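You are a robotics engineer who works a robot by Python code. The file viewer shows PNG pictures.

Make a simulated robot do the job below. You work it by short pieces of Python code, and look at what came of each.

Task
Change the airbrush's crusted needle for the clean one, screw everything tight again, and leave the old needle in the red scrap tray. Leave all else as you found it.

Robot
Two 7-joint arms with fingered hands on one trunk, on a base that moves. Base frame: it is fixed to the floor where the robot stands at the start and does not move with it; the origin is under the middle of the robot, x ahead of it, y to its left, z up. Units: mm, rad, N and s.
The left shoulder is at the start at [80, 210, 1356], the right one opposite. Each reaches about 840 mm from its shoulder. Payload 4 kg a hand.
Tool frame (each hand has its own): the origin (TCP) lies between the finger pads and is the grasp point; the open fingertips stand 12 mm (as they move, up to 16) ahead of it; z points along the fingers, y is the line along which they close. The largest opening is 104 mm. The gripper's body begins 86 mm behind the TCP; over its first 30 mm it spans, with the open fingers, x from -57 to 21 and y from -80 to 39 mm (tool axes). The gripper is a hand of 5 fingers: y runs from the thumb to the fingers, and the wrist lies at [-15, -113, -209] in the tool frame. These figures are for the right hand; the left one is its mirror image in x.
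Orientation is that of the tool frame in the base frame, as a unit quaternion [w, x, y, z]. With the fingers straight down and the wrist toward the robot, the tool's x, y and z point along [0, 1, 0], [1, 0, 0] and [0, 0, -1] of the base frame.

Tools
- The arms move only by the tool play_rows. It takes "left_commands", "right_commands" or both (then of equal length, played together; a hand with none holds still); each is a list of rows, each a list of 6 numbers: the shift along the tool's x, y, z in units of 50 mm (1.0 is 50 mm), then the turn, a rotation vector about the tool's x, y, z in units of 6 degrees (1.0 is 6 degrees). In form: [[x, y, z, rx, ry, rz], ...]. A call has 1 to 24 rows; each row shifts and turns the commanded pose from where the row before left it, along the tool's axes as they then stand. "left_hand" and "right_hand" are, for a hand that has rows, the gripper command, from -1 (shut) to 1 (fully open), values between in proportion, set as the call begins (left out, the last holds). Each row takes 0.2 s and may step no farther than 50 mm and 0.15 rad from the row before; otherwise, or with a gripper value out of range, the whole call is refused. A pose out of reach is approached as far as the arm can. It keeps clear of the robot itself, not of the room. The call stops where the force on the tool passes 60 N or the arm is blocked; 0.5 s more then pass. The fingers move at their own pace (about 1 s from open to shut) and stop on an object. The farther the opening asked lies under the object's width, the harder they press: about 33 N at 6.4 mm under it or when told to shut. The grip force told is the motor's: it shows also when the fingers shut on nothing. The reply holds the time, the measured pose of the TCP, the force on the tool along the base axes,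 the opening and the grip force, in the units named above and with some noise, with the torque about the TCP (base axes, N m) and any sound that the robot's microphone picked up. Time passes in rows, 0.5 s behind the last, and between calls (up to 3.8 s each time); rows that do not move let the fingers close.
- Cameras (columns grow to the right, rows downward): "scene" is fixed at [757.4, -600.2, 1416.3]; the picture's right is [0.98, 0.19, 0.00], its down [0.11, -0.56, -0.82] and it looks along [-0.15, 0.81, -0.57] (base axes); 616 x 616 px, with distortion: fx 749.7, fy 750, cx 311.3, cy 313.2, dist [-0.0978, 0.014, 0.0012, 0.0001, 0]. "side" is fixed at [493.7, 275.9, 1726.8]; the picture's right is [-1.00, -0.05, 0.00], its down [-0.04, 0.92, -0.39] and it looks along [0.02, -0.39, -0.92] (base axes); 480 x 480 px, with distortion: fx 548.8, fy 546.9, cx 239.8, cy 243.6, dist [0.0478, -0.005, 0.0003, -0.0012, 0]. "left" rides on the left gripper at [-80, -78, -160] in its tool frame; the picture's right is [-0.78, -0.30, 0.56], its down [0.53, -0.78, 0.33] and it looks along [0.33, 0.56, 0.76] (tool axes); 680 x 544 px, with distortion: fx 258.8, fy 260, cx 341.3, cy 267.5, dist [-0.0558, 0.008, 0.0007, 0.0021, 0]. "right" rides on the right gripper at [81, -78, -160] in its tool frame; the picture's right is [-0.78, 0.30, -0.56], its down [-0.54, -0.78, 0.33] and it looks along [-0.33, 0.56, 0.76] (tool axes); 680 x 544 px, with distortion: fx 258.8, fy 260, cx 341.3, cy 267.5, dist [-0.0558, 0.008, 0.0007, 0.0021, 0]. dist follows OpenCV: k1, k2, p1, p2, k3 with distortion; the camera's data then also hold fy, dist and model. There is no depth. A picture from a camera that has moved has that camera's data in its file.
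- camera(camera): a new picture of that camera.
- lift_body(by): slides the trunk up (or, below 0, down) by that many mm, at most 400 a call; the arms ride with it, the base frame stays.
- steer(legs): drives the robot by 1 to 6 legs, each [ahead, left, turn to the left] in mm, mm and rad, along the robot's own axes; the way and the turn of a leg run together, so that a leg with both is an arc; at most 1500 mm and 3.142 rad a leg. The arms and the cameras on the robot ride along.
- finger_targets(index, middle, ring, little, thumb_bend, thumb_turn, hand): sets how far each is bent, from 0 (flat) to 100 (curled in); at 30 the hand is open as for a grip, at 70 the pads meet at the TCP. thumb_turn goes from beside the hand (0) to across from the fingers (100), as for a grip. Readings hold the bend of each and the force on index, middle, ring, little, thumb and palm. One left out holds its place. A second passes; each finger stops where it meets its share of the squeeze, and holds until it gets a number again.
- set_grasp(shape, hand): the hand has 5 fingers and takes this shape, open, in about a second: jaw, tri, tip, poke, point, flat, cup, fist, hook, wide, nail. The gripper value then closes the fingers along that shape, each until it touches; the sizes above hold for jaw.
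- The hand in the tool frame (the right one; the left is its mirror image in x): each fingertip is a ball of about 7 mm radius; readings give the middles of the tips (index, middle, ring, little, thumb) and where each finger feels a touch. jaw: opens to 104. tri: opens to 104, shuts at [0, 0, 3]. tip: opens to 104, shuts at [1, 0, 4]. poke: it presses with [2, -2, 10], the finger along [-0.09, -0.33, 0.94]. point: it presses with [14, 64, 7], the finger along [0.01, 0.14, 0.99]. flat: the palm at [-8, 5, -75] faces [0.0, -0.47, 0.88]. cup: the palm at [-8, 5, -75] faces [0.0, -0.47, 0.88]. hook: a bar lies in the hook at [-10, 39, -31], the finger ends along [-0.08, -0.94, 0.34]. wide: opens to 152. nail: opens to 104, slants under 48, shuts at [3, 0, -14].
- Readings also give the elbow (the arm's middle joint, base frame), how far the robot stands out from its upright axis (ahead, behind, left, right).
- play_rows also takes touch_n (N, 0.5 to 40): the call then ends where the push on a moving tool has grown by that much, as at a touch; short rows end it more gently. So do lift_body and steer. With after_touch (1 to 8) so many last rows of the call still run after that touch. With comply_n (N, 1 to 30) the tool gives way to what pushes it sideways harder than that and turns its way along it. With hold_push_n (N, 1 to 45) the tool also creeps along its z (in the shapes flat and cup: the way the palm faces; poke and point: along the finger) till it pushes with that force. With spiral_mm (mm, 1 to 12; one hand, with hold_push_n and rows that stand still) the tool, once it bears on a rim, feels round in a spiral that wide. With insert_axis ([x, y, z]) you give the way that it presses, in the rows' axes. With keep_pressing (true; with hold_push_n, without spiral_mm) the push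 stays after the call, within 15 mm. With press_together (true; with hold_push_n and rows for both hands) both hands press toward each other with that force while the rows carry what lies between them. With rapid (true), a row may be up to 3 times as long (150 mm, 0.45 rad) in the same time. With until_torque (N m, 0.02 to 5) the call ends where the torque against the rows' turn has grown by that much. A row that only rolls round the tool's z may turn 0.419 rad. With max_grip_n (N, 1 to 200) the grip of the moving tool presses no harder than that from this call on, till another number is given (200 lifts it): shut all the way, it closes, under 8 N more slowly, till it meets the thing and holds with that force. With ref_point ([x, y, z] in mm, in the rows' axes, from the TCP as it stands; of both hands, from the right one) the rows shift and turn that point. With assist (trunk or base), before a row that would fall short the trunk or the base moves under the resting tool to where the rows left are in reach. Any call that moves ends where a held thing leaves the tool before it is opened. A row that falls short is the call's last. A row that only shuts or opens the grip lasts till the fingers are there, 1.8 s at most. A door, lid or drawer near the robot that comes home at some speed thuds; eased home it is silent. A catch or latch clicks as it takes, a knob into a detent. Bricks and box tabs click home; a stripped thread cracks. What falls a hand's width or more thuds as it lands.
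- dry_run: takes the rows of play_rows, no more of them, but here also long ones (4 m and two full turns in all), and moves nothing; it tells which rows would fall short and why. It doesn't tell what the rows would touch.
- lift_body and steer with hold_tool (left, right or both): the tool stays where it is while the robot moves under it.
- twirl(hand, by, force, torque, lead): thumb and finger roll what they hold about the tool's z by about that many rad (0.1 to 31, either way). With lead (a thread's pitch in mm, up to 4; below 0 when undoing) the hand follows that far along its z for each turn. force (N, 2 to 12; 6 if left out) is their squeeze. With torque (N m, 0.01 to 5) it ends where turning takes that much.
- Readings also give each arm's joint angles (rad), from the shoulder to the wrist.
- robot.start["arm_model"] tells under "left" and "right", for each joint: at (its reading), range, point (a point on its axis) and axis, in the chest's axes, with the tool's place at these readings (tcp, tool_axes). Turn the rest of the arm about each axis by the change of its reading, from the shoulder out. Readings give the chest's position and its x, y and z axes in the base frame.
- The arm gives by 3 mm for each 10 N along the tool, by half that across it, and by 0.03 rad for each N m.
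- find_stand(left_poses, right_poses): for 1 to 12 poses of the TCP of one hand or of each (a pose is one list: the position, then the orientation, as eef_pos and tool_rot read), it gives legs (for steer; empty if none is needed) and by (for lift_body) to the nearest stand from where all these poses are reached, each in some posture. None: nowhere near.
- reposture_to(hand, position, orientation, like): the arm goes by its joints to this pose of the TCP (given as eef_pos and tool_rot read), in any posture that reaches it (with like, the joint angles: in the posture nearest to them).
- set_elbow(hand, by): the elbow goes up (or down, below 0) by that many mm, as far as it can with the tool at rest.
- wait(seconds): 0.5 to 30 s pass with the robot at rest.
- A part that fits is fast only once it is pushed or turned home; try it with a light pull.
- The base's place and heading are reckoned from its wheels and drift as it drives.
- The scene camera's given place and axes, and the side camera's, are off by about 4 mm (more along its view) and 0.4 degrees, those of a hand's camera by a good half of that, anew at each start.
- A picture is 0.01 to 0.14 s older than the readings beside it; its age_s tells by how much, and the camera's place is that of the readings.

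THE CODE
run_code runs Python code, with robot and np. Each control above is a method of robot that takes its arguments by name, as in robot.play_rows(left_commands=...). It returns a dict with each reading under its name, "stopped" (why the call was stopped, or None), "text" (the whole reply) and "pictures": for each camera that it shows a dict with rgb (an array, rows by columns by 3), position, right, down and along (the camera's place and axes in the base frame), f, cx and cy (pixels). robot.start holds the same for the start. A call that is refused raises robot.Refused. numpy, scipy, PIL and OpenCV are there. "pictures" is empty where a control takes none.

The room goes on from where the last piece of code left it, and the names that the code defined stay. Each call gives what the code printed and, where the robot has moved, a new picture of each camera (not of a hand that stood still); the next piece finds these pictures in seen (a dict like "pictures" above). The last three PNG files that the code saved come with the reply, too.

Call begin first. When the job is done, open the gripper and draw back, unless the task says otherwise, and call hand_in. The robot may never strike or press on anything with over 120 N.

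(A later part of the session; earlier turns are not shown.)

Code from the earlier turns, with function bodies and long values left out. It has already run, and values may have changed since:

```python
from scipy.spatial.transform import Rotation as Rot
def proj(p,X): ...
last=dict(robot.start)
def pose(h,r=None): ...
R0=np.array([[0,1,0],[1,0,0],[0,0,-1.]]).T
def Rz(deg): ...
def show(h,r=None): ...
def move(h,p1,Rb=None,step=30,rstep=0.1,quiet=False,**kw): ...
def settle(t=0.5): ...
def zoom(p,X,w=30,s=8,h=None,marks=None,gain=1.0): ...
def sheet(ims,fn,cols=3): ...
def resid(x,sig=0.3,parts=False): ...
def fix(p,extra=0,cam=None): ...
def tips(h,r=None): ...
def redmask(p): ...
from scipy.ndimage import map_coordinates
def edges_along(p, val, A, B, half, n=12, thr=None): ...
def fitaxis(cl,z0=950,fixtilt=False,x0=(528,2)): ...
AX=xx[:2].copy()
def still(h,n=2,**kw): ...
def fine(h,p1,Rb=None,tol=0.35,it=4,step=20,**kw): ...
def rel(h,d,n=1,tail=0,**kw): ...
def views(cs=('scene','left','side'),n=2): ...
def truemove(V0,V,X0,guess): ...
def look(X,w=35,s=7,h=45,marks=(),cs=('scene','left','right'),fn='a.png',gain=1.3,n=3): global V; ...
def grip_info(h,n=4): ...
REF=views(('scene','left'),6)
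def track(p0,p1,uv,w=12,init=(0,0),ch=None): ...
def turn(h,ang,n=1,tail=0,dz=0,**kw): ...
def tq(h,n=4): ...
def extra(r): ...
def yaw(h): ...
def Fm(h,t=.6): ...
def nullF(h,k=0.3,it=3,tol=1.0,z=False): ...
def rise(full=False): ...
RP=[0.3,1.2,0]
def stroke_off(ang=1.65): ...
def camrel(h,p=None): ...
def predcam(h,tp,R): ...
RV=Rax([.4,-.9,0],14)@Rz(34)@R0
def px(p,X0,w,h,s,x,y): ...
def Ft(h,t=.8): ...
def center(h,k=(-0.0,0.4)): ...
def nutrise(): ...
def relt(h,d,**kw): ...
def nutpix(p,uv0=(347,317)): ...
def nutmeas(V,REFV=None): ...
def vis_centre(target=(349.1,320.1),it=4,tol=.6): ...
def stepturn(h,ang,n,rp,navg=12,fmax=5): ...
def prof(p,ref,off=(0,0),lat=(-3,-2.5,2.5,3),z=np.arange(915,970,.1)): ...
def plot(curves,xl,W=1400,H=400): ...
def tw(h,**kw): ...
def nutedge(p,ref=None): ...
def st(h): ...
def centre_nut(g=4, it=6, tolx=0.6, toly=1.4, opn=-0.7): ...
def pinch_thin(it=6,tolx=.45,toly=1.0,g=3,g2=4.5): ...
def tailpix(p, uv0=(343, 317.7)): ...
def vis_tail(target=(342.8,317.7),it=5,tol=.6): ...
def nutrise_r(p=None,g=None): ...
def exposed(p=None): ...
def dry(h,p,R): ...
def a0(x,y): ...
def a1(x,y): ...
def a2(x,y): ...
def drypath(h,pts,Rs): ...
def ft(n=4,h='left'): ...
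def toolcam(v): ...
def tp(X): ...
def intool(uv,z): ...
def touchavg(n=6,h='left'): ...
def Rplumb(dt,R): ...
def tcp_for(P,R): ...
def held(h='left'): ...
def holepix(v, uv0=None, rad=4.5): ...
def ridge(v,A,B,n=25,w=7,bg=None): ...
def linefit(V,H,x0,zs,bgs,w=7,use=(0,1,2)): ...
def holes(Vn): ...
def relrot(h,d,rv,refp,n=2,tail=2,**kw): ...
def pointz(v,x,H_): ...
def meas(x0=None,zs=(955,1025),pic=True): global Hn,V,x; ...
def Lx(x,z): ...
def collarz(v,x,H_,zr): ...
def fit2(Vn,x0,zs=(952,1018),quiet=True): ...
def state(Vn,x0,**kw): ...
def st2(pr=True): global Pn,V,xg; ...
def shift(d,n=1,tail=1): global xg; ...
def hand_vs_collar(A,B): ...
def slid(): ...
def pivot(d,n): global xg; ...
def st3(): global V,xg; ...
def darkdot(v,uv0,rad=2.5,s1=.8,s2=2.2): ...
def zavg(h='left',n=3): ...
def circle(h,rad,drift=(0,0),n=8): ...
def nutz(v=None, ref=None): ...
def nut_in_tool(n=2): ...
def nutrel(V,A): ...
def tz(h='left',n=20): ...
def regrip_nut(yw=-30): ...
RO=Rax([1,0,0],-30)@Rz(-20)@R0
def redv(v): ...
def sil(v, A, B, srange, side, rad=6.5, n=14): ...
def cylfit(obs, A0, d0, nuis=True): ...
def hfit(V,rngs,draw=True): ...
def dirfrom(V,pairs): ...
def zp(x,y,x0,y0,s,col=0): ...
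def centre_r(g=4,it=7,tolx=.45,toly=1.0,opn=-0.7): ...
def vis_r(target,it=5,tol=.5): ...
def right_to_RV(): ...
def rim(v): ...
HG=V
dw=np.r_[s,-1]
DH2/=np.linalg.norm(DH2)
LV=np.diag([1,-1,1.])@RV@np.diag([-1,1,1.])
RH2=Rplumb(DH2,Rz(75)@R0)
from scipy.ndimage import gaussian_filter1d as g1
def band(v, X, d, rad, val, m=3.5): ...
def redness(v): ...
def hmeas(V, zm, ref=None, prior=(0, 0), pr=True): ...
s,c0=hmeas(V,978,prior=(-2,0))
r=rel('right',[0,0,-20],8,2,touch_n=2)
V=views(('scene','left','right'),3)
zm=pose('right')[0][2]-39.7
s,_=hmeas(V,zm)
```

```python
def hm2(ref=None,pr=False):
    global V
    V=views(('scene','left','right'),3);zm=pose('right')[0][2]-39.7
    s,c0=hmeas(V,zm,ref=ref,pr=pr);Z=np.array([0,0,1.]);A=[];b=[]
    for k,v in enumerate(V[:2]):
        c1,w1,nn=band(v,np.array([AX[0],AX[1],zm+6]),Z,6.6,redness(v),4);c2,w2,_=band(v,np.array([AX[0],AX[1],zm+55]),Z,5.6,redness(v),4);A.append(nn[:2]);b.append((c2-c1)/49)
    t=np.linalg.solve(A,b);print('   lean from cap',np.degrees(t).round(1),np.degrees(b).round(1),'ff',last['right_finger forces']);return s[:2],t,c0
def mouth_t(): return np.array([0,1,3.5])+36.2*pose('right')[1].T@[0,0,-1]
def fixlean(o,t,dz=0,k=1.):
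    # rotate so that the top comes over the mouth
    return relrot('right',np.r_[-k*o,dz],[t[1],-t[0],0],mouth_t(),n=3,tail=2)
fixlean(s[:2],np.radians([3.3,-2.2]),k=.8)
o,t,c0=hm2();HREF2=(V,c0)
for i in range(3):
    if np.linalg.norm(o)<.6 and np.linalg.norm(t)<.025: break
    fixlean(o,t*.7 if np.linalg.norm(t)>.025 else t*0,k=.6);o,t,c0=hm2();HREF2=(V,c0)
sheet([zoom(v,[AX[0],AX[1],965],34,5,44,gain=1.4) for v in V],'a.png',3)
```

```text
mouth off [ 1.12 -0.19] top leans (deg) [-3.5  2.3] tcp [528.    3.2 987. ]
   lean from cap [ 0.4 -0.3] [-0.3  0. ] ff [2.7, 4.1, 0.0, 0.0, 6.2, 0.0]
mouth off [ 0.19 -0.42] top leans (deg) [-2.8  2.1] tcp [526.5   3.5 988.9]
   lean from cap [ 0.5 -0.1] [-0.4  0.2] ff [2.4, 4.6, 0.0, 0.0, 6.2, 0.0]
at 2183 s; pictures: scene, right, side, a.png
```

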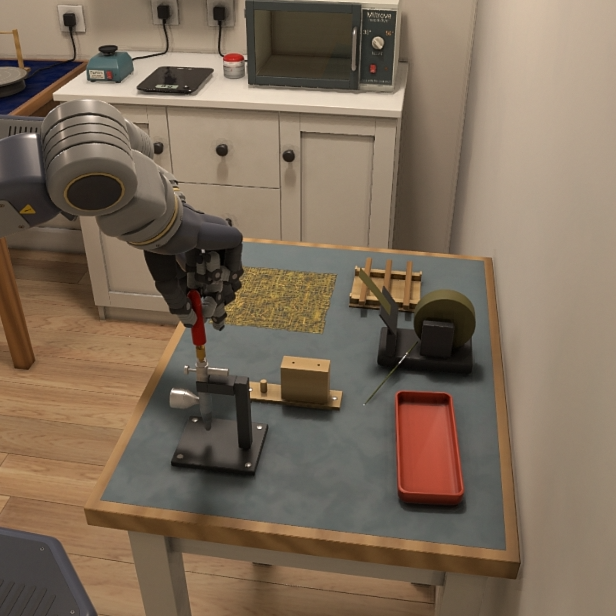

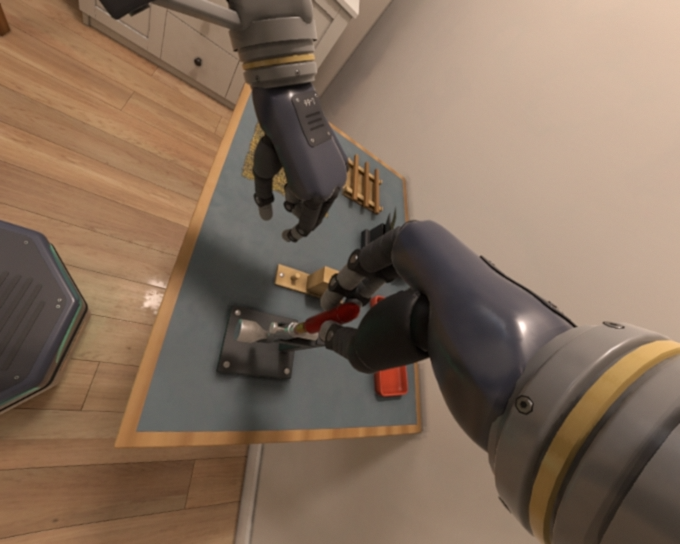

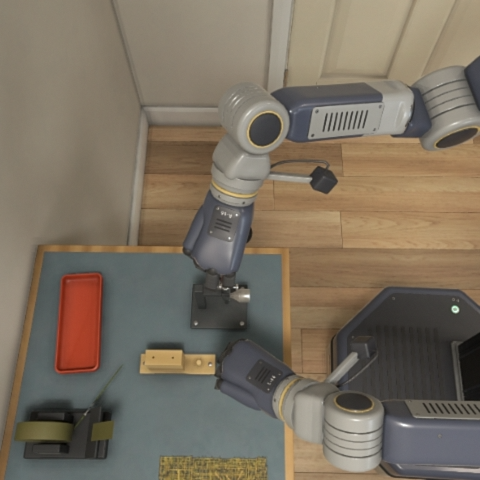

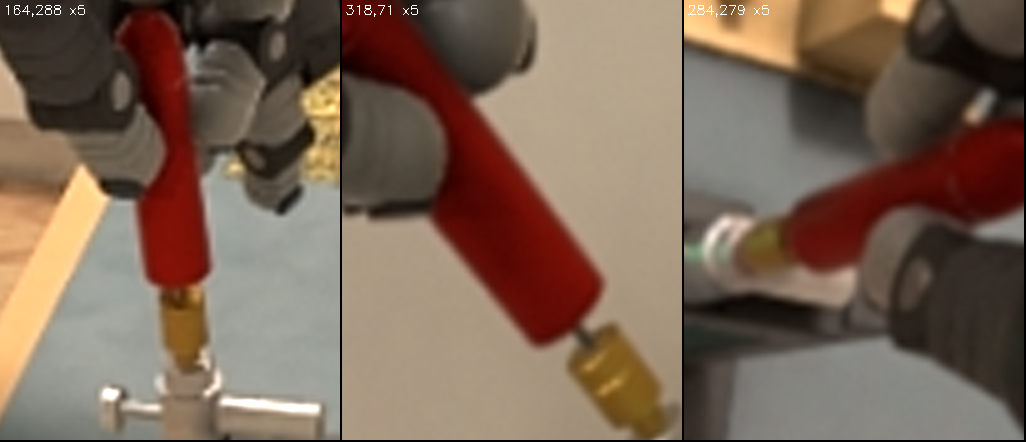

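```python
def descend(h,n,dz,lim=1.2):
    f=np.zeros(3)
    for i in range(n):
        rel(h,np.r_[np.clip(.4*f[:2],-.4,.4),-dz],1,0);f=Fm(h,.8);print(pose(h)[0],f.round(2),last[h+'_finger forces'])
        if f[2]>lim: break
    return f
rel('right',[-.2,.3,-2],1,0)
f=descend('right',14,1.8)
V=views(('scene','left','right'),3)
sheet([zoom(v,[AX[0],AX[1],940],30,6,36,gain=1.4) for v in V],'a.png',3)
```

```text
[526.3   3.1 985.3] [-0.01  0.47 -0.12] [2.5, 4.6, 0.1, 0.0, 6.3, 0.1]
[526.3   3.5 983.3] [ 0.31  0.34 -0.07] [2.4, 4.6, 0.0, 0.0, 6.4, 0.1]
[525.    2.4 982.1] [ 0.21 -0.07 -0.11] [2.5, 4.6, 0.0, 0.1, 6.4, 0.0]
[527.6   3.5 980.8] [-0.05 -0.13 -0.17] [2.8, 4.2, 0.0, 0.0, 6.1, 0.1]
[527.1   3.8 977.9] [-0.03 -0.08 -0.23] [2.4, 4.2, 0.1, 0.1, 5.6, 0.1]
[527.9   3.8 976.9] [-0.12 -0.11 -0.22] [3.0, 4.1, 0.0, 0.0, 6.2, 0.1]
[525.7   3.6 974.2] [-0.15  0.16 -0.21] [3.0, 4.0, 0.1, 0.1, 6.0, 0.0]
[526.4   2.6 974.2] [ 0.22 -0.11 -0.03] [2.9, 4.6, 0.0, 0.0, 6.2, 0.0]
[526.6   4.6 971.8] [-0.36 -0.04  0.11] [3.3, 5.1, 0.0, 0.0, 6.4, 0.0]
[527.3   4.1 969.9] [0.37 0.05 0.08] [3.3, 5.1, 0.0, 0.1, 6.3, 0.0]
[527.    3.9 968.6] [ 0.04  0.54 -0.47] [3.2, 5.1, 0.0, 0.0, 6.3, 0.0]
[527.5   2.9 966. ] [ 0.1   0.12 -0.23] [3.4, 5.1, 0.0, 0.1, 6.4, 0.0]
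[527.5   3.  964.6] [0.11 0.1  2.36] [3.1, 5.6, 0.1, 0.0, 6.8, 0.0]
at 2201 s; pictures: scene, right, side, a.png
```

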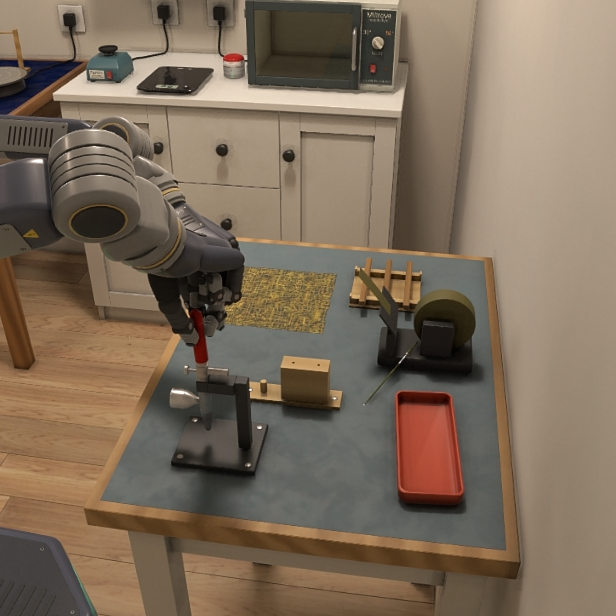

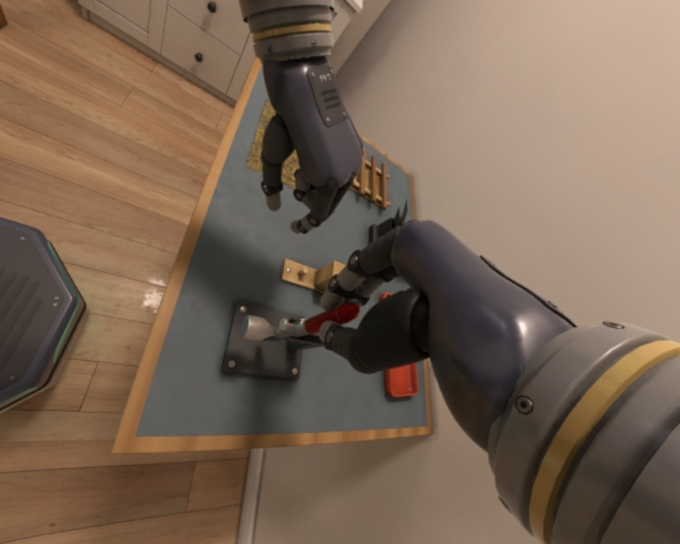

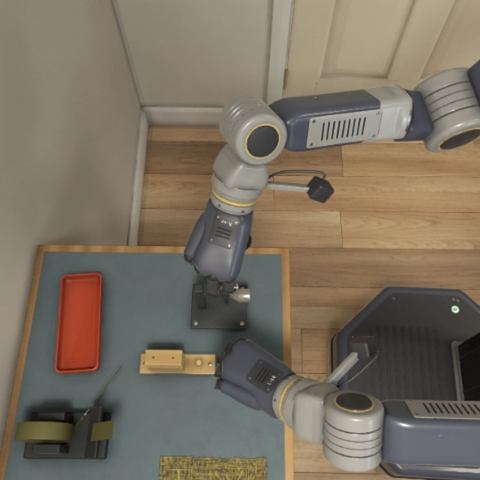

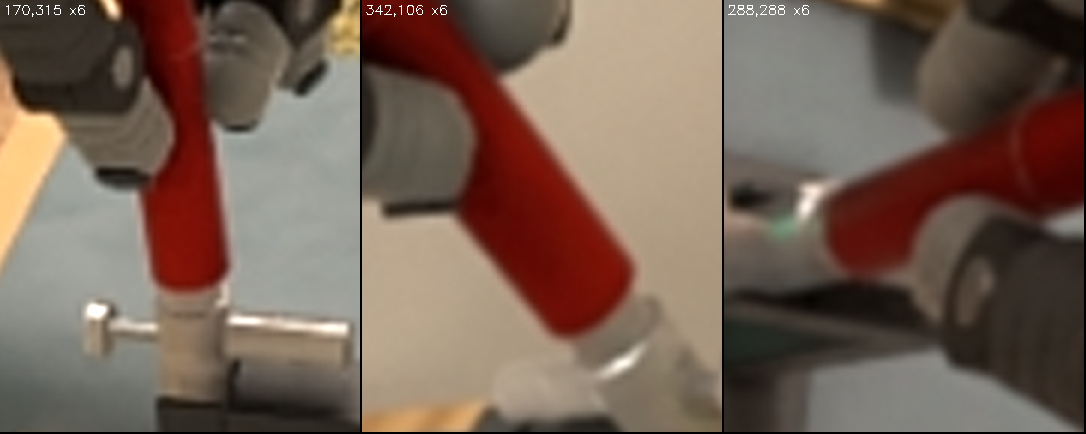

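```python
rise.g=6;print('rise',rise())
s,_=hmeas(V,926,ref=HREF2,pr=True)
ob=s[:2];d=pose('right')[1].T@np.r_[-np.clip(ob,-1,1)*.7,0]
for i in range(3):
    circle('right',.8,d[:2] if i==0 else (0,0));f=Fm('right',1);print(pose('right')[0],f.round(2),'rise',rise(),extra(last))
    if f[2]<.6: break
V=views(('scene','left','right'),3)
sheet([zoom(v,[AX[0],AX[1],935],26,7,30,gain=1.4) for v in V],'a.png',3)
```

```text
rise 6.06
   scene nut c -0.02 [-0.93 -0.36] [np.float64(-0.48), np.float64(-0.18), np.float64(-0.2), np.float64(0.02), np.float64(-0.05), np.float64(0.1), np.float64(0.17), np.float64(0.07)]
   left nut c 1.95 [0.55 0.84] [np.float64(-0.4), np.float64(-0.35), np.float64(-0.4), np.float64(-0.38), np.float64(-0.35), np.float64(-0.3), np.float64(-0.33)]
mouth off [ 0.92 -1.1 ] top leans (deg) [-3.8  2.8] tcp [527.5   3.  964.6]
[526.1   4.  963.7] [ 0.95 -0.2   0.17] rise 5.14 []
at 2204 s; pictures: scene, side, a.png
```

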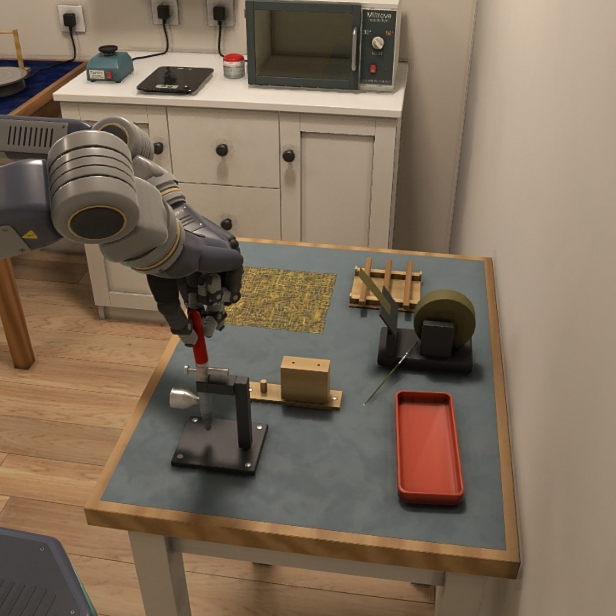

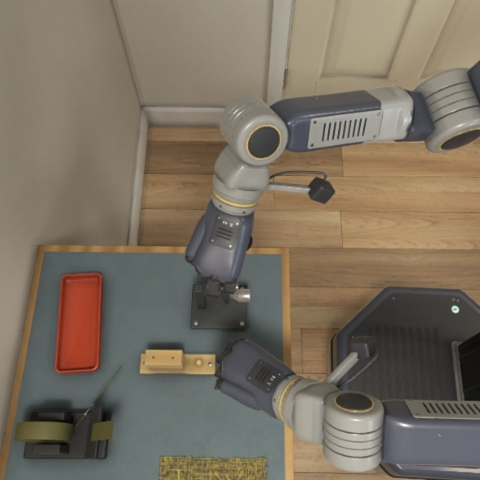

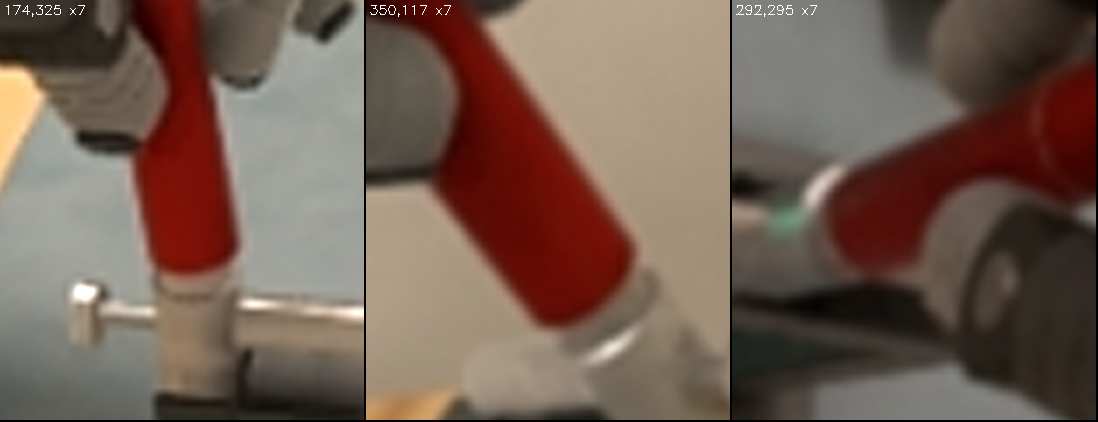

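```python
def lean(zm):
    global V
    V=views(('scene','left','right'),3);Z=np.array([0,0,1.]);A=[];b=[]
    # mouth sits on the spigot: use the handle's offset higher up
    s,c0=hmeas(V,zm,ref=HREF2,pr=True);return s
relrot('right',[0,0,-.8],np.radians([1.8,2.6,0]),mouth_t(),n=3,tail=1)
f=Fm('right',.8);print(f);s=lean(924.5)
f=descend('right',4,.8,lim=1.2);print('rise',rise());s=lean(923.2)
sheet([zoom(v,[AX[0],AX[1],940],30,6,36,gain=1.4) for v in V],'a.png',3)
```

```text
[ 2.86 -0.83  0.74]
   scene nut c 0.0 [-0.93 -0.36] [np.float64(-0.03), np.float64(-0.03), np.float64(0.22), np.float64(0.12), np.float64(0.02), np.float64(-0.08), np.float64(-0.15), np.float64(0.12)]
   left nut c 1.92 [0.55 0.84] [np.float64(0.0), np.float64(0.0), np.float64(0.03), np.float64(0.0), np.float64(0.0), np.float64(0.0), np.float64(-0.02)]
mouth off [-0.1   0.09] top leans (deg) [ 0.4 -0.3] tcp [528.7   3.1 963.3]
[528.9   3.5 963. ] [ 0.75 -1.79  2.95] [2.9, 5.3, 0.1, 0.0, 6.9, 0.1]
rise 3.17
   scene nut c 0.03 [-0.93 -0.36] [np.float64(-0.36), np.float64(-0.03), np.float64(-0.11), np.float64(0.14), np.float64(0.09), np.float64(-0.03), np.float64(-0.13), np.float64(-0.18)]
   left nut c 2.03 [0.55 0.84] [np.float64(-0.1), np.float64(-0.08), np.float64(-0.1), np.float64(-0.1), np.float64(-0.15), np.float64(-0.1), np.float64(-0.1), np.float64(-0.3)]
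mouth off [ 0.21 -0.19] top leans (deg) [-0.3 -0.2] tcp [528.9   3.5 963. ]
at 2207 s; pictures: scene, right, side, a.png
```

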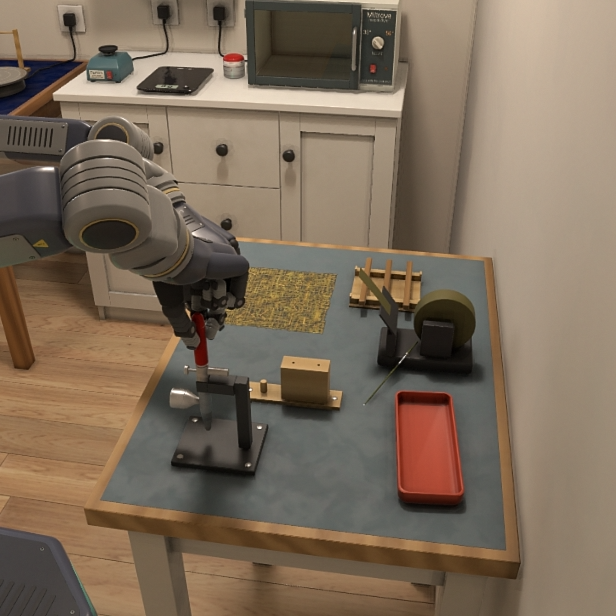

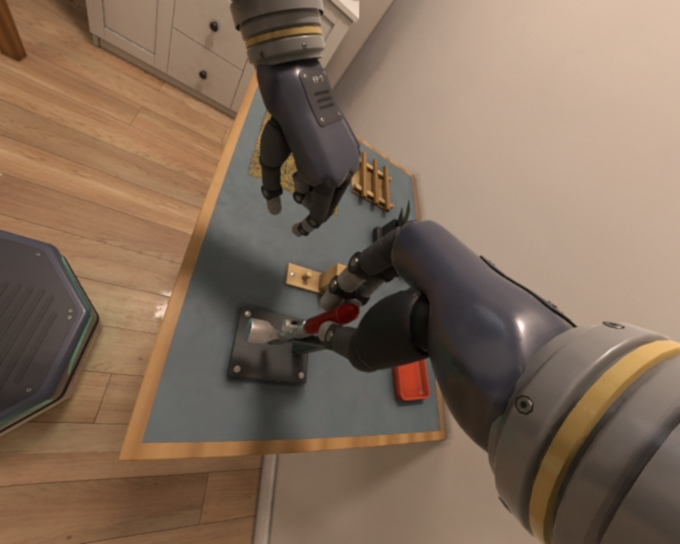

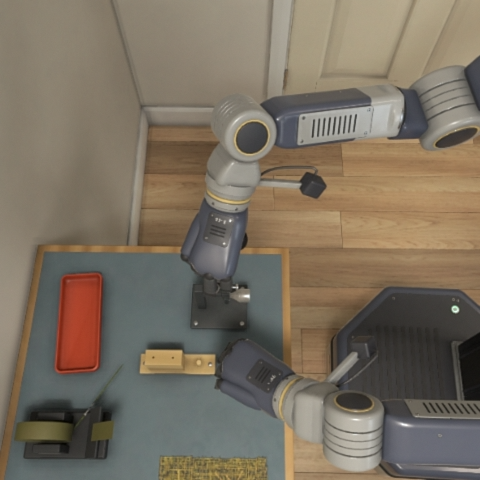

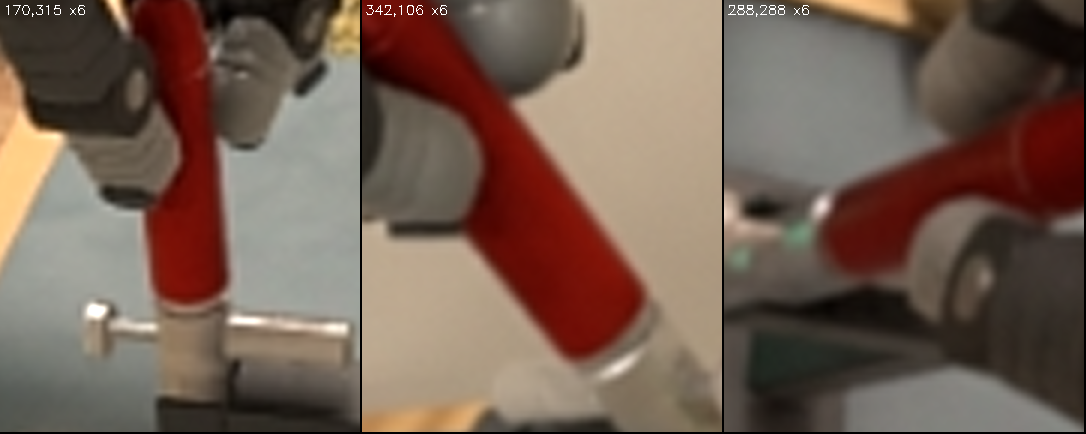

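```python
move('left',[510,200,940],LV,step=15,rstep=.08);move('left',[545,235,975],RO,step=15,rstep=.08)
f=Fm('right',.8);rel('right',np.r_[np.clip(.15*f[:2],-.4,.4),0.2])
for i in range(3):
    r=relrot('right',[0,0,-.07],[0,0,-np.radians(24)],[-.1,1,3.5],n=5,tail=1,until_torque=0.08);f=Fm('right',.8);st('right');print('  F base',f.round(1),'rise',rise())
    if r['stopped'] or np.linalg.norm(f[:2])>6: break
    rel('right',np.r_[np.clip(.15*f[:2],-.5,.5),np.clip(.25*(f[2]-2),-.5,.5)])
```

```text
left t 2208.4 pos [509.  200.6 941.9] rot [ -2.06 -14.1  -33.96] F [1.0, 0.5, 0.1] open 19.8 grip 0.0 stopped None
left t 2210.4 pos [545.4 235.6 976.1] rot [-29.56  -5.19 -19.6 ] F [0.4, -0.7, 0.2] open 19.8 grip 0.1 stopped None
51 [528.5   3.7 962.8] T [-0.03, 0.04, -0.01] F [-1.3 -2.2 -0.7] ff 2.0 3.4 6.6 open 7.7 tips [[9.0, 8.9], [0.1, -11.2]] None []
  F base [-0.4 -2.5  0.7] rise 3.14
27 [527.3   2.3 961.7] T [-0.01, 0.0, 0.0] F [ 0.7  0.2 -1.5] ff 3.6 3.7 5.8 open 7.6 tips [[8.9, 9.4], [0.8, -10.8]] None []
  F base [-0.2  0.7  1.5] rise 3.03
3 [528.2   3.9 961.9] T [0.03, 0.03, 0.04] F [ 1.7 -0.9 -1.8] ff 3.7 3.4 6.3 open 7.3 tips [[9.0, 9.1], [0.8, -10.8]] None []
  F base [-1.   1.6  1.8] rise 2.97
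at 2220 s; pictures: scene, right, left, side
```

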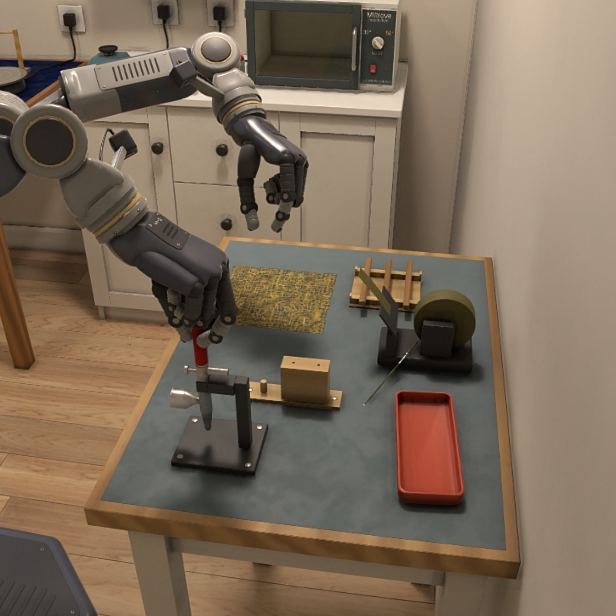

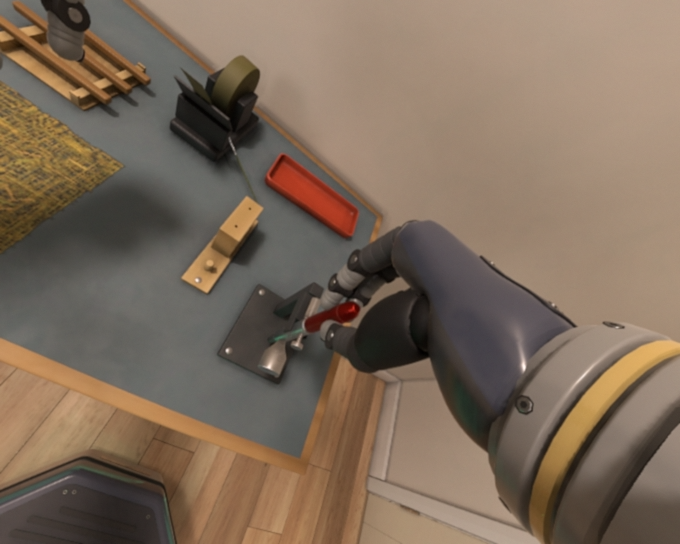

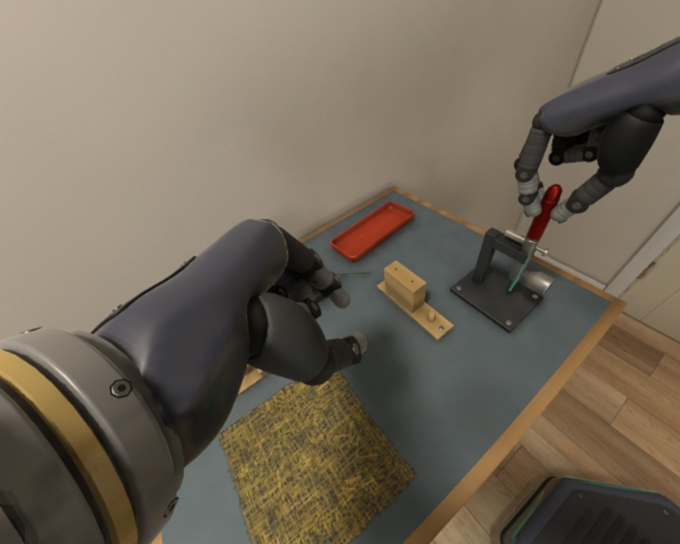

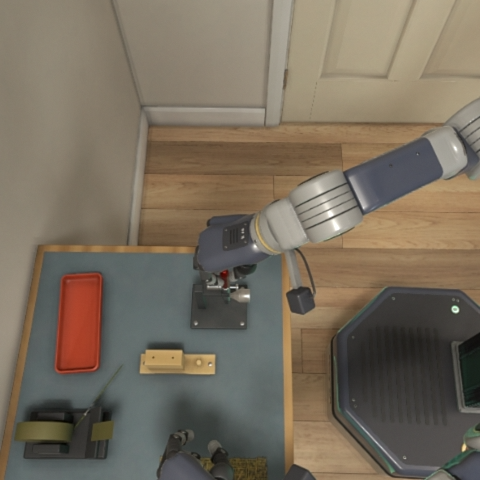

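```python
still('right',5,right_hand=-0.6,max_grip_n=7)
p,R=pose('right');Rv=Rz(yaw('right'))@R0
relrot('right',[0,0,0],Rot.from_matrix(Rv@R.T).as_rotvec(),[.1,1,3.5],n=2,tail=1);show('right')
def stroke_on(ang=1.6,g=7,ut=0.06):
    still('right',4,right_hand=-0.6,max_grip_n=200)
    r=turn('right',-np.radians(93-yaw('right')),10,tail=1,ref_point=RP)
    if r['stopped']: print('stopped',r['stopped']);return None
    still('right',4,right_hand=-0.72,max_grip_n=4)
    still('right',8,right_hand=-1,max_grip_n=g)
    f0=nullF('right',k=.25,tol=1.5,it=2);ff=last['right_finger forces']
    r=turn('right',ang,14,dz=ang/6.28*1.0,ref_point=RP,until_torque=ut);ex=extra(r);stp=r['stopped']
    f1=nullF('right',k=.25,tol=1.5,it=2);h1=rise()
    print('yaw',round(yaw('right')),pose('right')[0],'F',f0.round(1),f1.round(1),'ff',ff,last['right_finger forces'],'rise',h1,stp,ex)
    return h1,stp
for i in range(4):
    o=stroke_on()
    if o is None or o[1]: break
```

```text
right t 2222.4 pos [529.4   2.5 961.5] rot [-0.32  0.32  2.92] F [0.7, -0.5, 0.8] open 22.4 grip 0.1 stopped None
yaw 1 [526.7   2.7 961. ] F [-0.8 -0.6  0.3] [-0.4 -2.4  0. ] ff [2.6, 2.6, 0.0, 0.0, 5.1, 0.0] [3.2, 5.1, 0.0, 0.0, 6.5, 0.1] rise 2.78 None []
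yaw 1 [528.1   2.8 961.8] F [-1.6  0.1  1.1] [0.6 0.3 0.9] ff [5.1, 2.8, 0.0, 0.0, 7.0, 0.1] [6.0, 3.1, 0.0, 0.0, 6.8, 0.1] rise 2.55 None []
yaw 1 [526.7   4.5 960.6] F [-0.9 -1.   0. ] [-0.9  1.4 -0.2] ff [4.3, 3.8, 0.1, 0.0, 6.9, 0.0] [5.1, 4.2, 0.0, 0.0, 5.7, 0.0] rise 2.25 None []
yaw 1 [529.5   3.8 961.7] F [ 1.3 -0.8 -0. ] [ 1.4  1.2 -0.4] ff [2.1, 4.0, 0.1, 0.0, 6.0, 0.1] [4.5, 5.1, 0.0, 0.0, 5.5, 0.1] rise 1.64 None []
at 2280 s; pictures: scene, right, side
```

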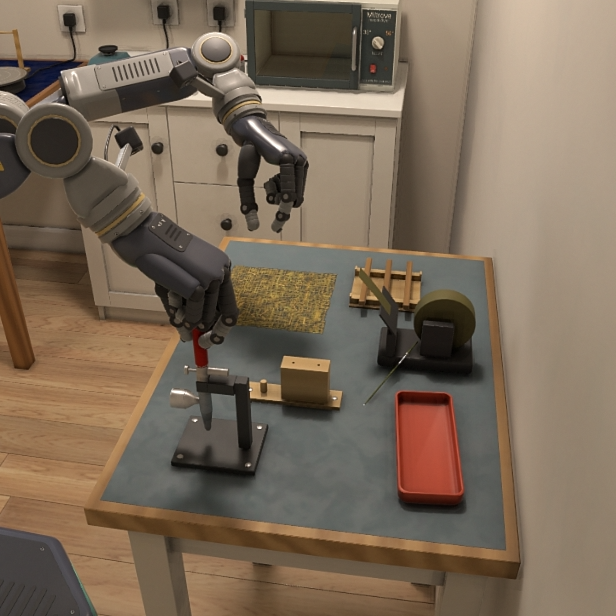

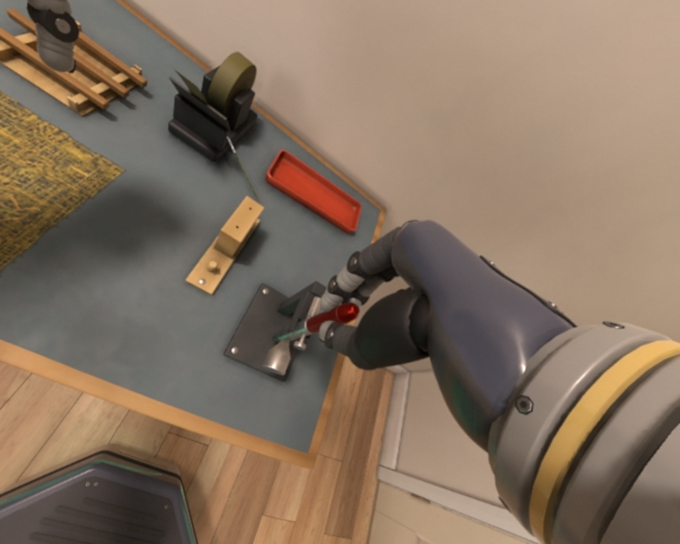

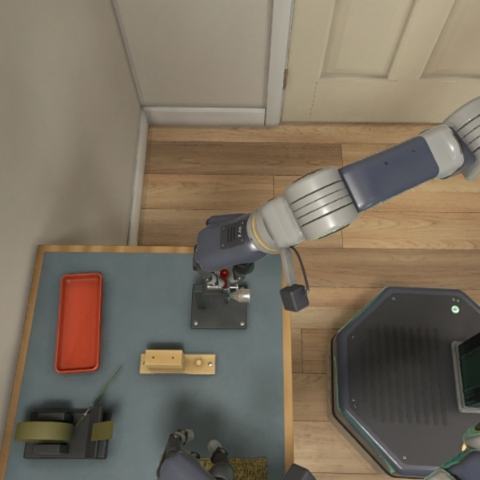

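```python
prev=1.64
for i in range(8):
    o=stroke_on()
    if o is None or o[1] or o[0]<0.06: break
    prev=o[0]
V=views(('scene','left','right'),3)
sheet([zoom(v,[AX[0],AX[1],935],26,7,30,gain=1.4) for v in (REF[0],V[0],V[1])],'a.png',3)
```

```text
yaw 1 [528.1   3.7 962.6] F [ 0.3 -1.3  0.1] [ 0.5 -1.4  0.1] ff [2.4, 3.5, 0.1, 0.0, 6.3, 0.0] [4.5, 5.1, 0.0, 0.0, 7.0, 0.0] rise 1.31 None []
yaw 1 [527.7   2.9 963.5] F [-1.  -1.   0.2] [-0.4 -0.5  0.2] ff [2.7, 2.7, 0.0, 0.0, 5.9, 0.0] [3.1, 4.0, 0.0, 0.0, 5.9, 0.0] rise 1.07 None []
yaw 1 [528.3   3.1 961.8] F [-0.2 -0.4 -0. ] [-0.4  0.   2.1] ff [3.9, 2.9, 0.0, 0.0, 7.3, 0.0] [4.8, 3.0, 0.1, 0.1, 6.7, 0.0] rise 0.9 None []
yaw 1 [527.5   2.9 961.1] F [0.1 0.7 0.2] [-0.5  1.   2.8] ff [2.7, 2.5, 0.0, 0.0, 3.9, 0.1] [4.1, 2.7, 0.0, 0.0, 6.3, 0.1] rise 0.81 None []
yaw 1 [526.8   3.2 962.2] F [-0.6 -0.9  0.1] [-0.9 -1.2 -0.8] ff [2.2, 2.3, 0.0, 0.0, 5.2, 0.0] [3.3, 2.9, 0.0, 0.0, 5.7, 0.1] rise 0.59 None []
yaw 2 [528.    2.6 961.4] F [0.2 1.3 0. ] [-0.1  1.2  0.3] ff [2.6, 4.9, 0.0, 0.0, 4.5, 0.1] [2.4, 3.0, 0.0, 0.1, 4.2, 0.1] rise 0.31 None []
yaw 1 [528.4   3.1 962.1] F [-0.4  0.3  0.4] [-0.1  2.3 -0.1] ff [2.2, 3.3, 0.0, 0.0, 4.5, 0.0] [3.3, 3.8, 0.1, 0.0, 4.9, 0.0] rise 0.06 None []
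yaw 14 [528.7   3.4 962.7] F [-0.6 -0.3  0.2] [0.  1.  1.5] ff [2.3, 3.8, 0.0, 0.0, 5.5, 0.0] [7.0, 4.8, 0.0, 0.0, 6.5, 0.0] rise -0.0 stopped in row 13 (right hand): the torque grew by the amount asked; the commanded pose is now the measured one ['stopped in row 13 (right hand): the torque grew by the amount asked; the commanded pose is now the measured one']
at 2387 s; pictures: scene, right, side, a.png
```

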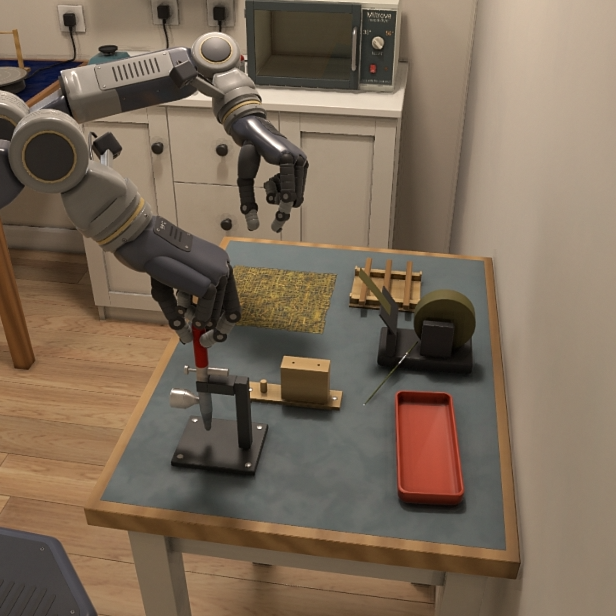

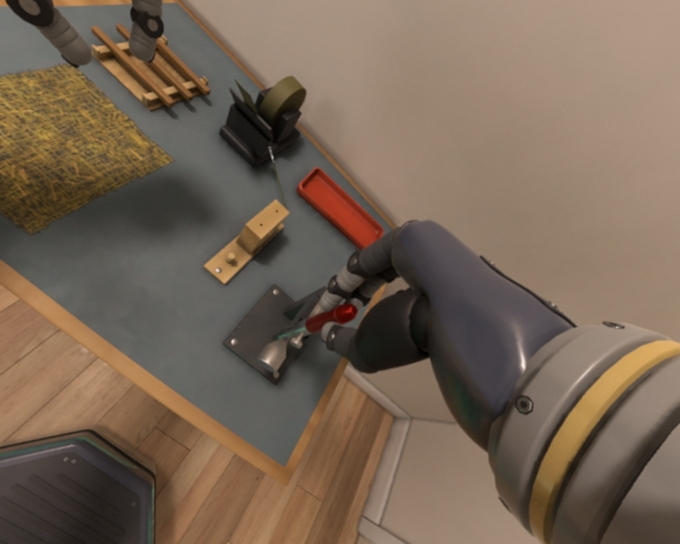

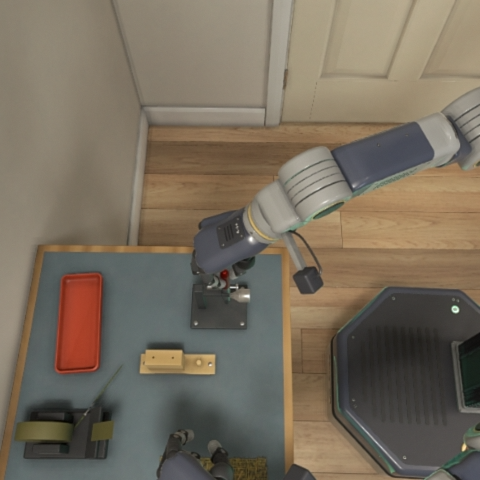

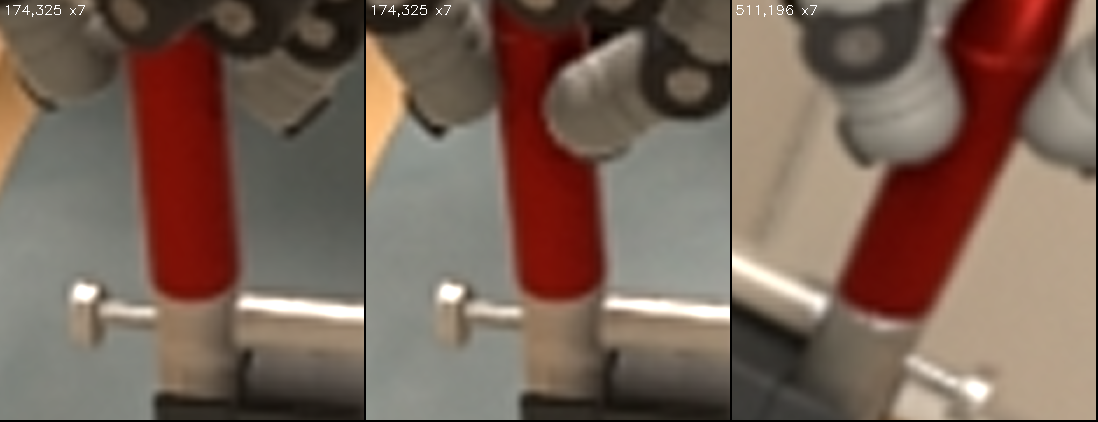

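```python
still('right',4,right_hand=-0.6,max_grip_n=200)
turn('right',-np.radians(70-yaw('right')),8,tail=1,dz=2.5,ref_point=RP)
still('right',4,right_hand=-0.72,max_grip_n=4);still('right',8,right_hand=-1,max_grip_n=6)
nullF('right',k=.25,tol=.8,it=4)
T0,_,_=tz('right',16)
still('right',6,right_hand=-1,max_grip_n=14);T,F_,ff=tz('right',10)
for i in range(8):
    turn('right',np.radians(5),2,ref_point=RP);T,F_,ff=tz('right',12)
    if np.linalg.norm(F_[:2])>7 or ff[4]<4: print('stop');break
    if T-T0>.11: print('enough');break
    if np.linalg.norm(F_[:2])>2: relt('right',np.r_[np.clip(.12*F_[:2],-.5,.5),0])
print('rise',rise())
```

```text
yaw 70.0 Tz -0.001 +- 0.007 F [-0.9  0.4  0.3] ff [3.1 3.4 5.1] tips [[8.7, 9.7, 4.7], [-0.4, -11.4, 2.8]] []
yaw 70.1 Tz 0.03 +- 0.005 F [-0.7  0.4 -0.1] ff [ 6.4  7.2 12. ] tips [[9.7, 9.1, 3.2], [-1.4, -9.3, 2.5]] []
yaw 65.3 Tz 0.077 +- 0.004 F [-2.3  0.9 -0.1] ff [ 7.1  8.7 12.8] tips [[9.7, 9.0, 3.2], [-0.5, -10.1, 3.2]] []
yaw 60.2 Tz 0.064 +- 0.004 F [-2.4  1.  -0.1] ff [ 7.9  8.9 12.3] tips [[9.3, 7.7, 3.3], [-0.8, -10.3, 2.7]] []
yaw 55.2 Tz 0.028 +- 0.007 F [ 1.6  1.4 -0. ] ff [ 6.4 10.6 11.3] tips [[8.1, 7.2, 2.9], [0.9, -9.7, 2.8]] []
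yaw 50.0 Tz 0.02 +- 0.005 F [4.8 0.2 0.1] ff [ 6.6 11.6 13.1] tips [[8.2, 6.8, 3.6], [0.3, -9.9, 2.6]] []
yaw 45.1 Tz 0.014 +- 0.01 F [2.9 1.4 0.3] ff [ 6.9 13.1 11.6] tips [[8.2, 6.9, 3.7], [-1.8, -9.9, 3.1]] []
yaw 39.8 Tz -0.017 +- 0.017 F [-0.9 -0.8  0.2] ff [ 6.1 11.2 12.4] tips [[8.8, 8.4, 3.5], [-0.1, -10.6, 3.3]] []
yaw 35.0 Tz -0.005 +- 0.007 F [-2.6  1.6  0.1] ff [ 6.5 11.8 12.1] tips [[8.7, 8.7, 4.0], [-0.8, -9.9, 3.5]] []
yaw 30.2 Tz 0.053 +- 0.005 F [ 0.7 -0.4 -0.2] ff [ 8.1  6.7 12.1] tips [[8.2, 8.3, 4.2], [-2.2, -9.1, 2.9]] []
rise 0.04
at 2449 s; pictures: scene, right, side
```

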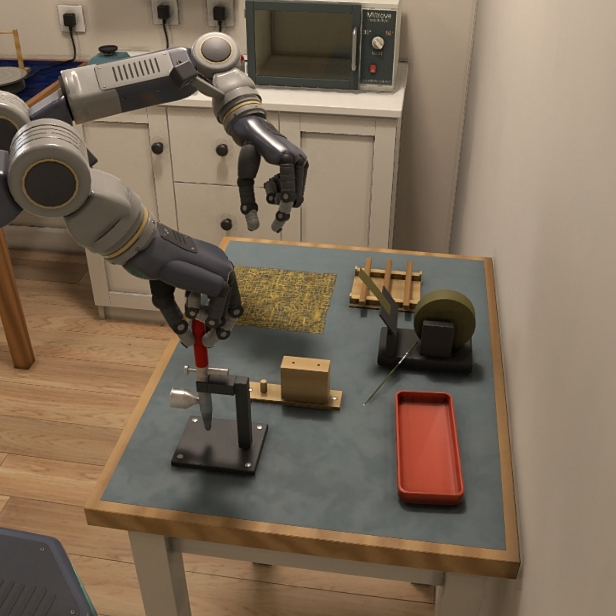

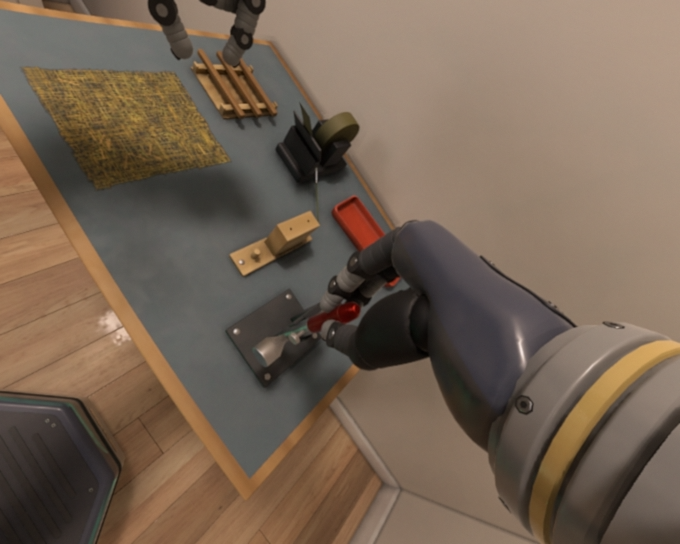

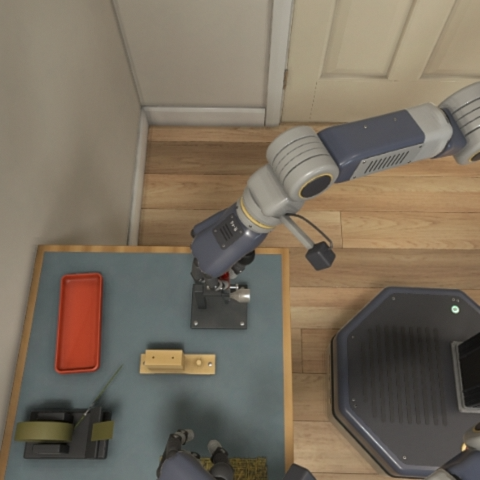

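```python
still('right',4,right_hand=-0.6,max_grip_n=7)
turn('right',-np.radians(70-yaw('right')),8,tail=1,ref_point=RP)
still('right',4,right_hand=-0.72,max_grip_n=4);still('right',8,right_hand=-1,max_grip_n=6)
nullF('right',k=.25,tol=.8,it=4)
T0,_,_=tz('right',12)
still('right',6,right_hand=-1,max_grip_n=15)
L=[]
for i in range(16):
    r=turn('right',np.radians(2),1,ref_point=RP);ff=r['right_finger forces'];L.append(r['right_torque'][2]);F_=np.array(r['right_contact_force'])
    if extra(r): print(extra(r))
    if np.linalg.norm(F_[:2])>8 or ff[4]<4: print('stop',F_,ff);break
print(L,ff);tz('right',8);print('rise',rise())
```

```text
yaw 69.6 Tz 0.01 +- 0.004 F [-0.1  0.1  0.2] ff [2.1 3.7 5.1] tips [[9.8, 8.0, 4.6], [-0.6, -12.0, 2.9]] []
[0.07, 0.09, 0.09, 0.08, 0.11, 0.05, 0.07, 0.05, 0.08, 0.09, 0.06, 0.1, 0.09, 0.04, 0.03, 0.05] [11.4, 13.4, 0.1, 0.0, 14.0, 0.0]
yaw 37.9 Tz 0.08 +- 0.007 F [ 2.1 -1.8 -0. ] ff [10.3 11.6 13.7] tips [[8.3, 6.8, 4.0], [0.2, -11.3, 2.3]] []
rise 0.08
at 2475 s; pictures: scene, right, side
```

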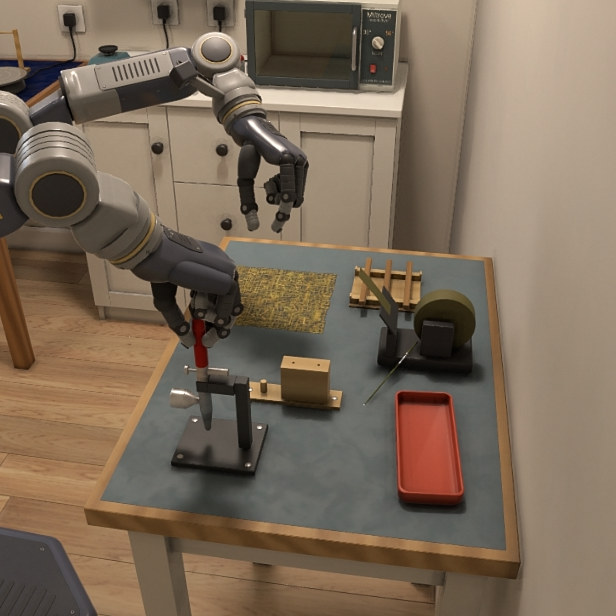

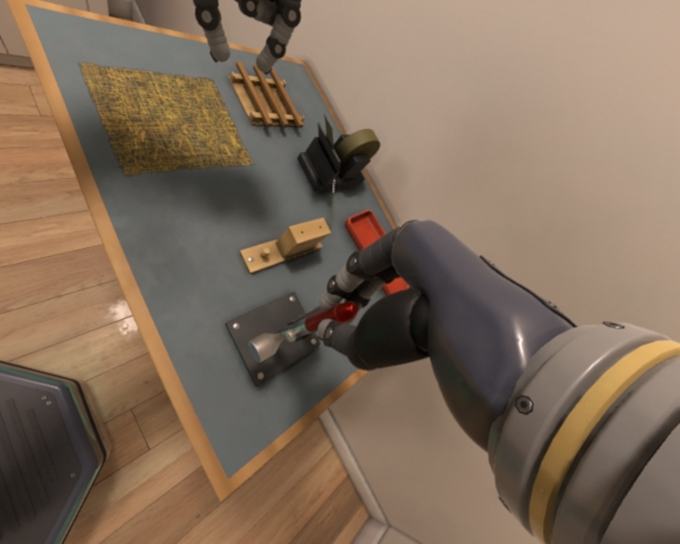

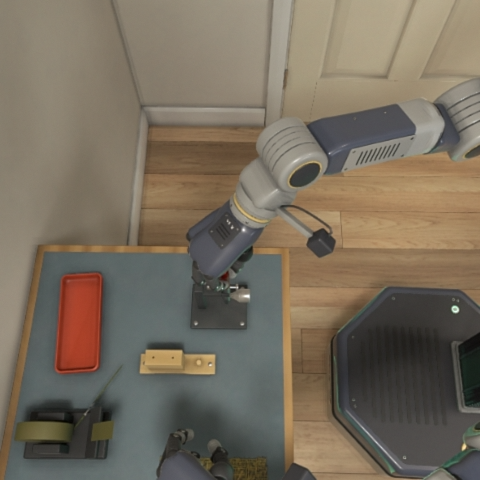

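```python
still('right',6,right_hand=-0.5,max_grip_n=7);print(last['right_finger forces'],Fm('right'))
r=rel('right',[0,0,60],10,1,touch_n=2.5);show('right')
move('right',[480,-130,1030],Rz(35)@R0,step=20,rstep=.08)
move('right',[400,-290,1080],Rz(20)@R0,step=25,rstep=.08);settle(.5)
rise.g=0;print('rise',rise(),rise())
V=views(('scene','left','side'),3);FIN1=V
sheet([zoom(REF[0],[AX[0],AX[1],925],26,7,36,gain=1.3),zoom(V[0],[AX[0],AX[1],925],26,7,36,gain=1.3),zoom(V[1],[AX[0],AX[1],925],36,7,36,gain=1.3)],'a.png',3)
N0=np.array([696.7,109.1,800.7]);N1_=np.array([752.5,214.9,831.3])
sheet([zoom(v,(N0+N1_)/2,50,4,55,gain=1.5,marks=[N0,N1_]) for v in V],'b.png',3)
```

```text
[0.0, 0.0, 0.1, 0.0, 0.1, 0.1] [ 0.33 -0.24 -0.15]
right t 2480.1 pos [ 527.3    2.3 1020.4] rot [ 0.    0.17 38.05] F [-0.4, 1.0, 0.3] open 25.8 grip 0.1 stopped None
right t 2482.2 pos [ 479.1 -131.1 1030.4] rot [ 0.08 -0.41 35.08] F [0.2, 0.0, -0.2] open 25.8 grip 0.1 stopped None
right t 2484.5 pos [ 399.6 -288.5 1079.2] rot [ 0.    0.49 19.79] F [-0.1, 0.5, 0.8] open 25.8 grip 0.1 stopped None
rise 0.04 0.03
at 2485 s; pictures: scene, right, side, a.png, b.png
```

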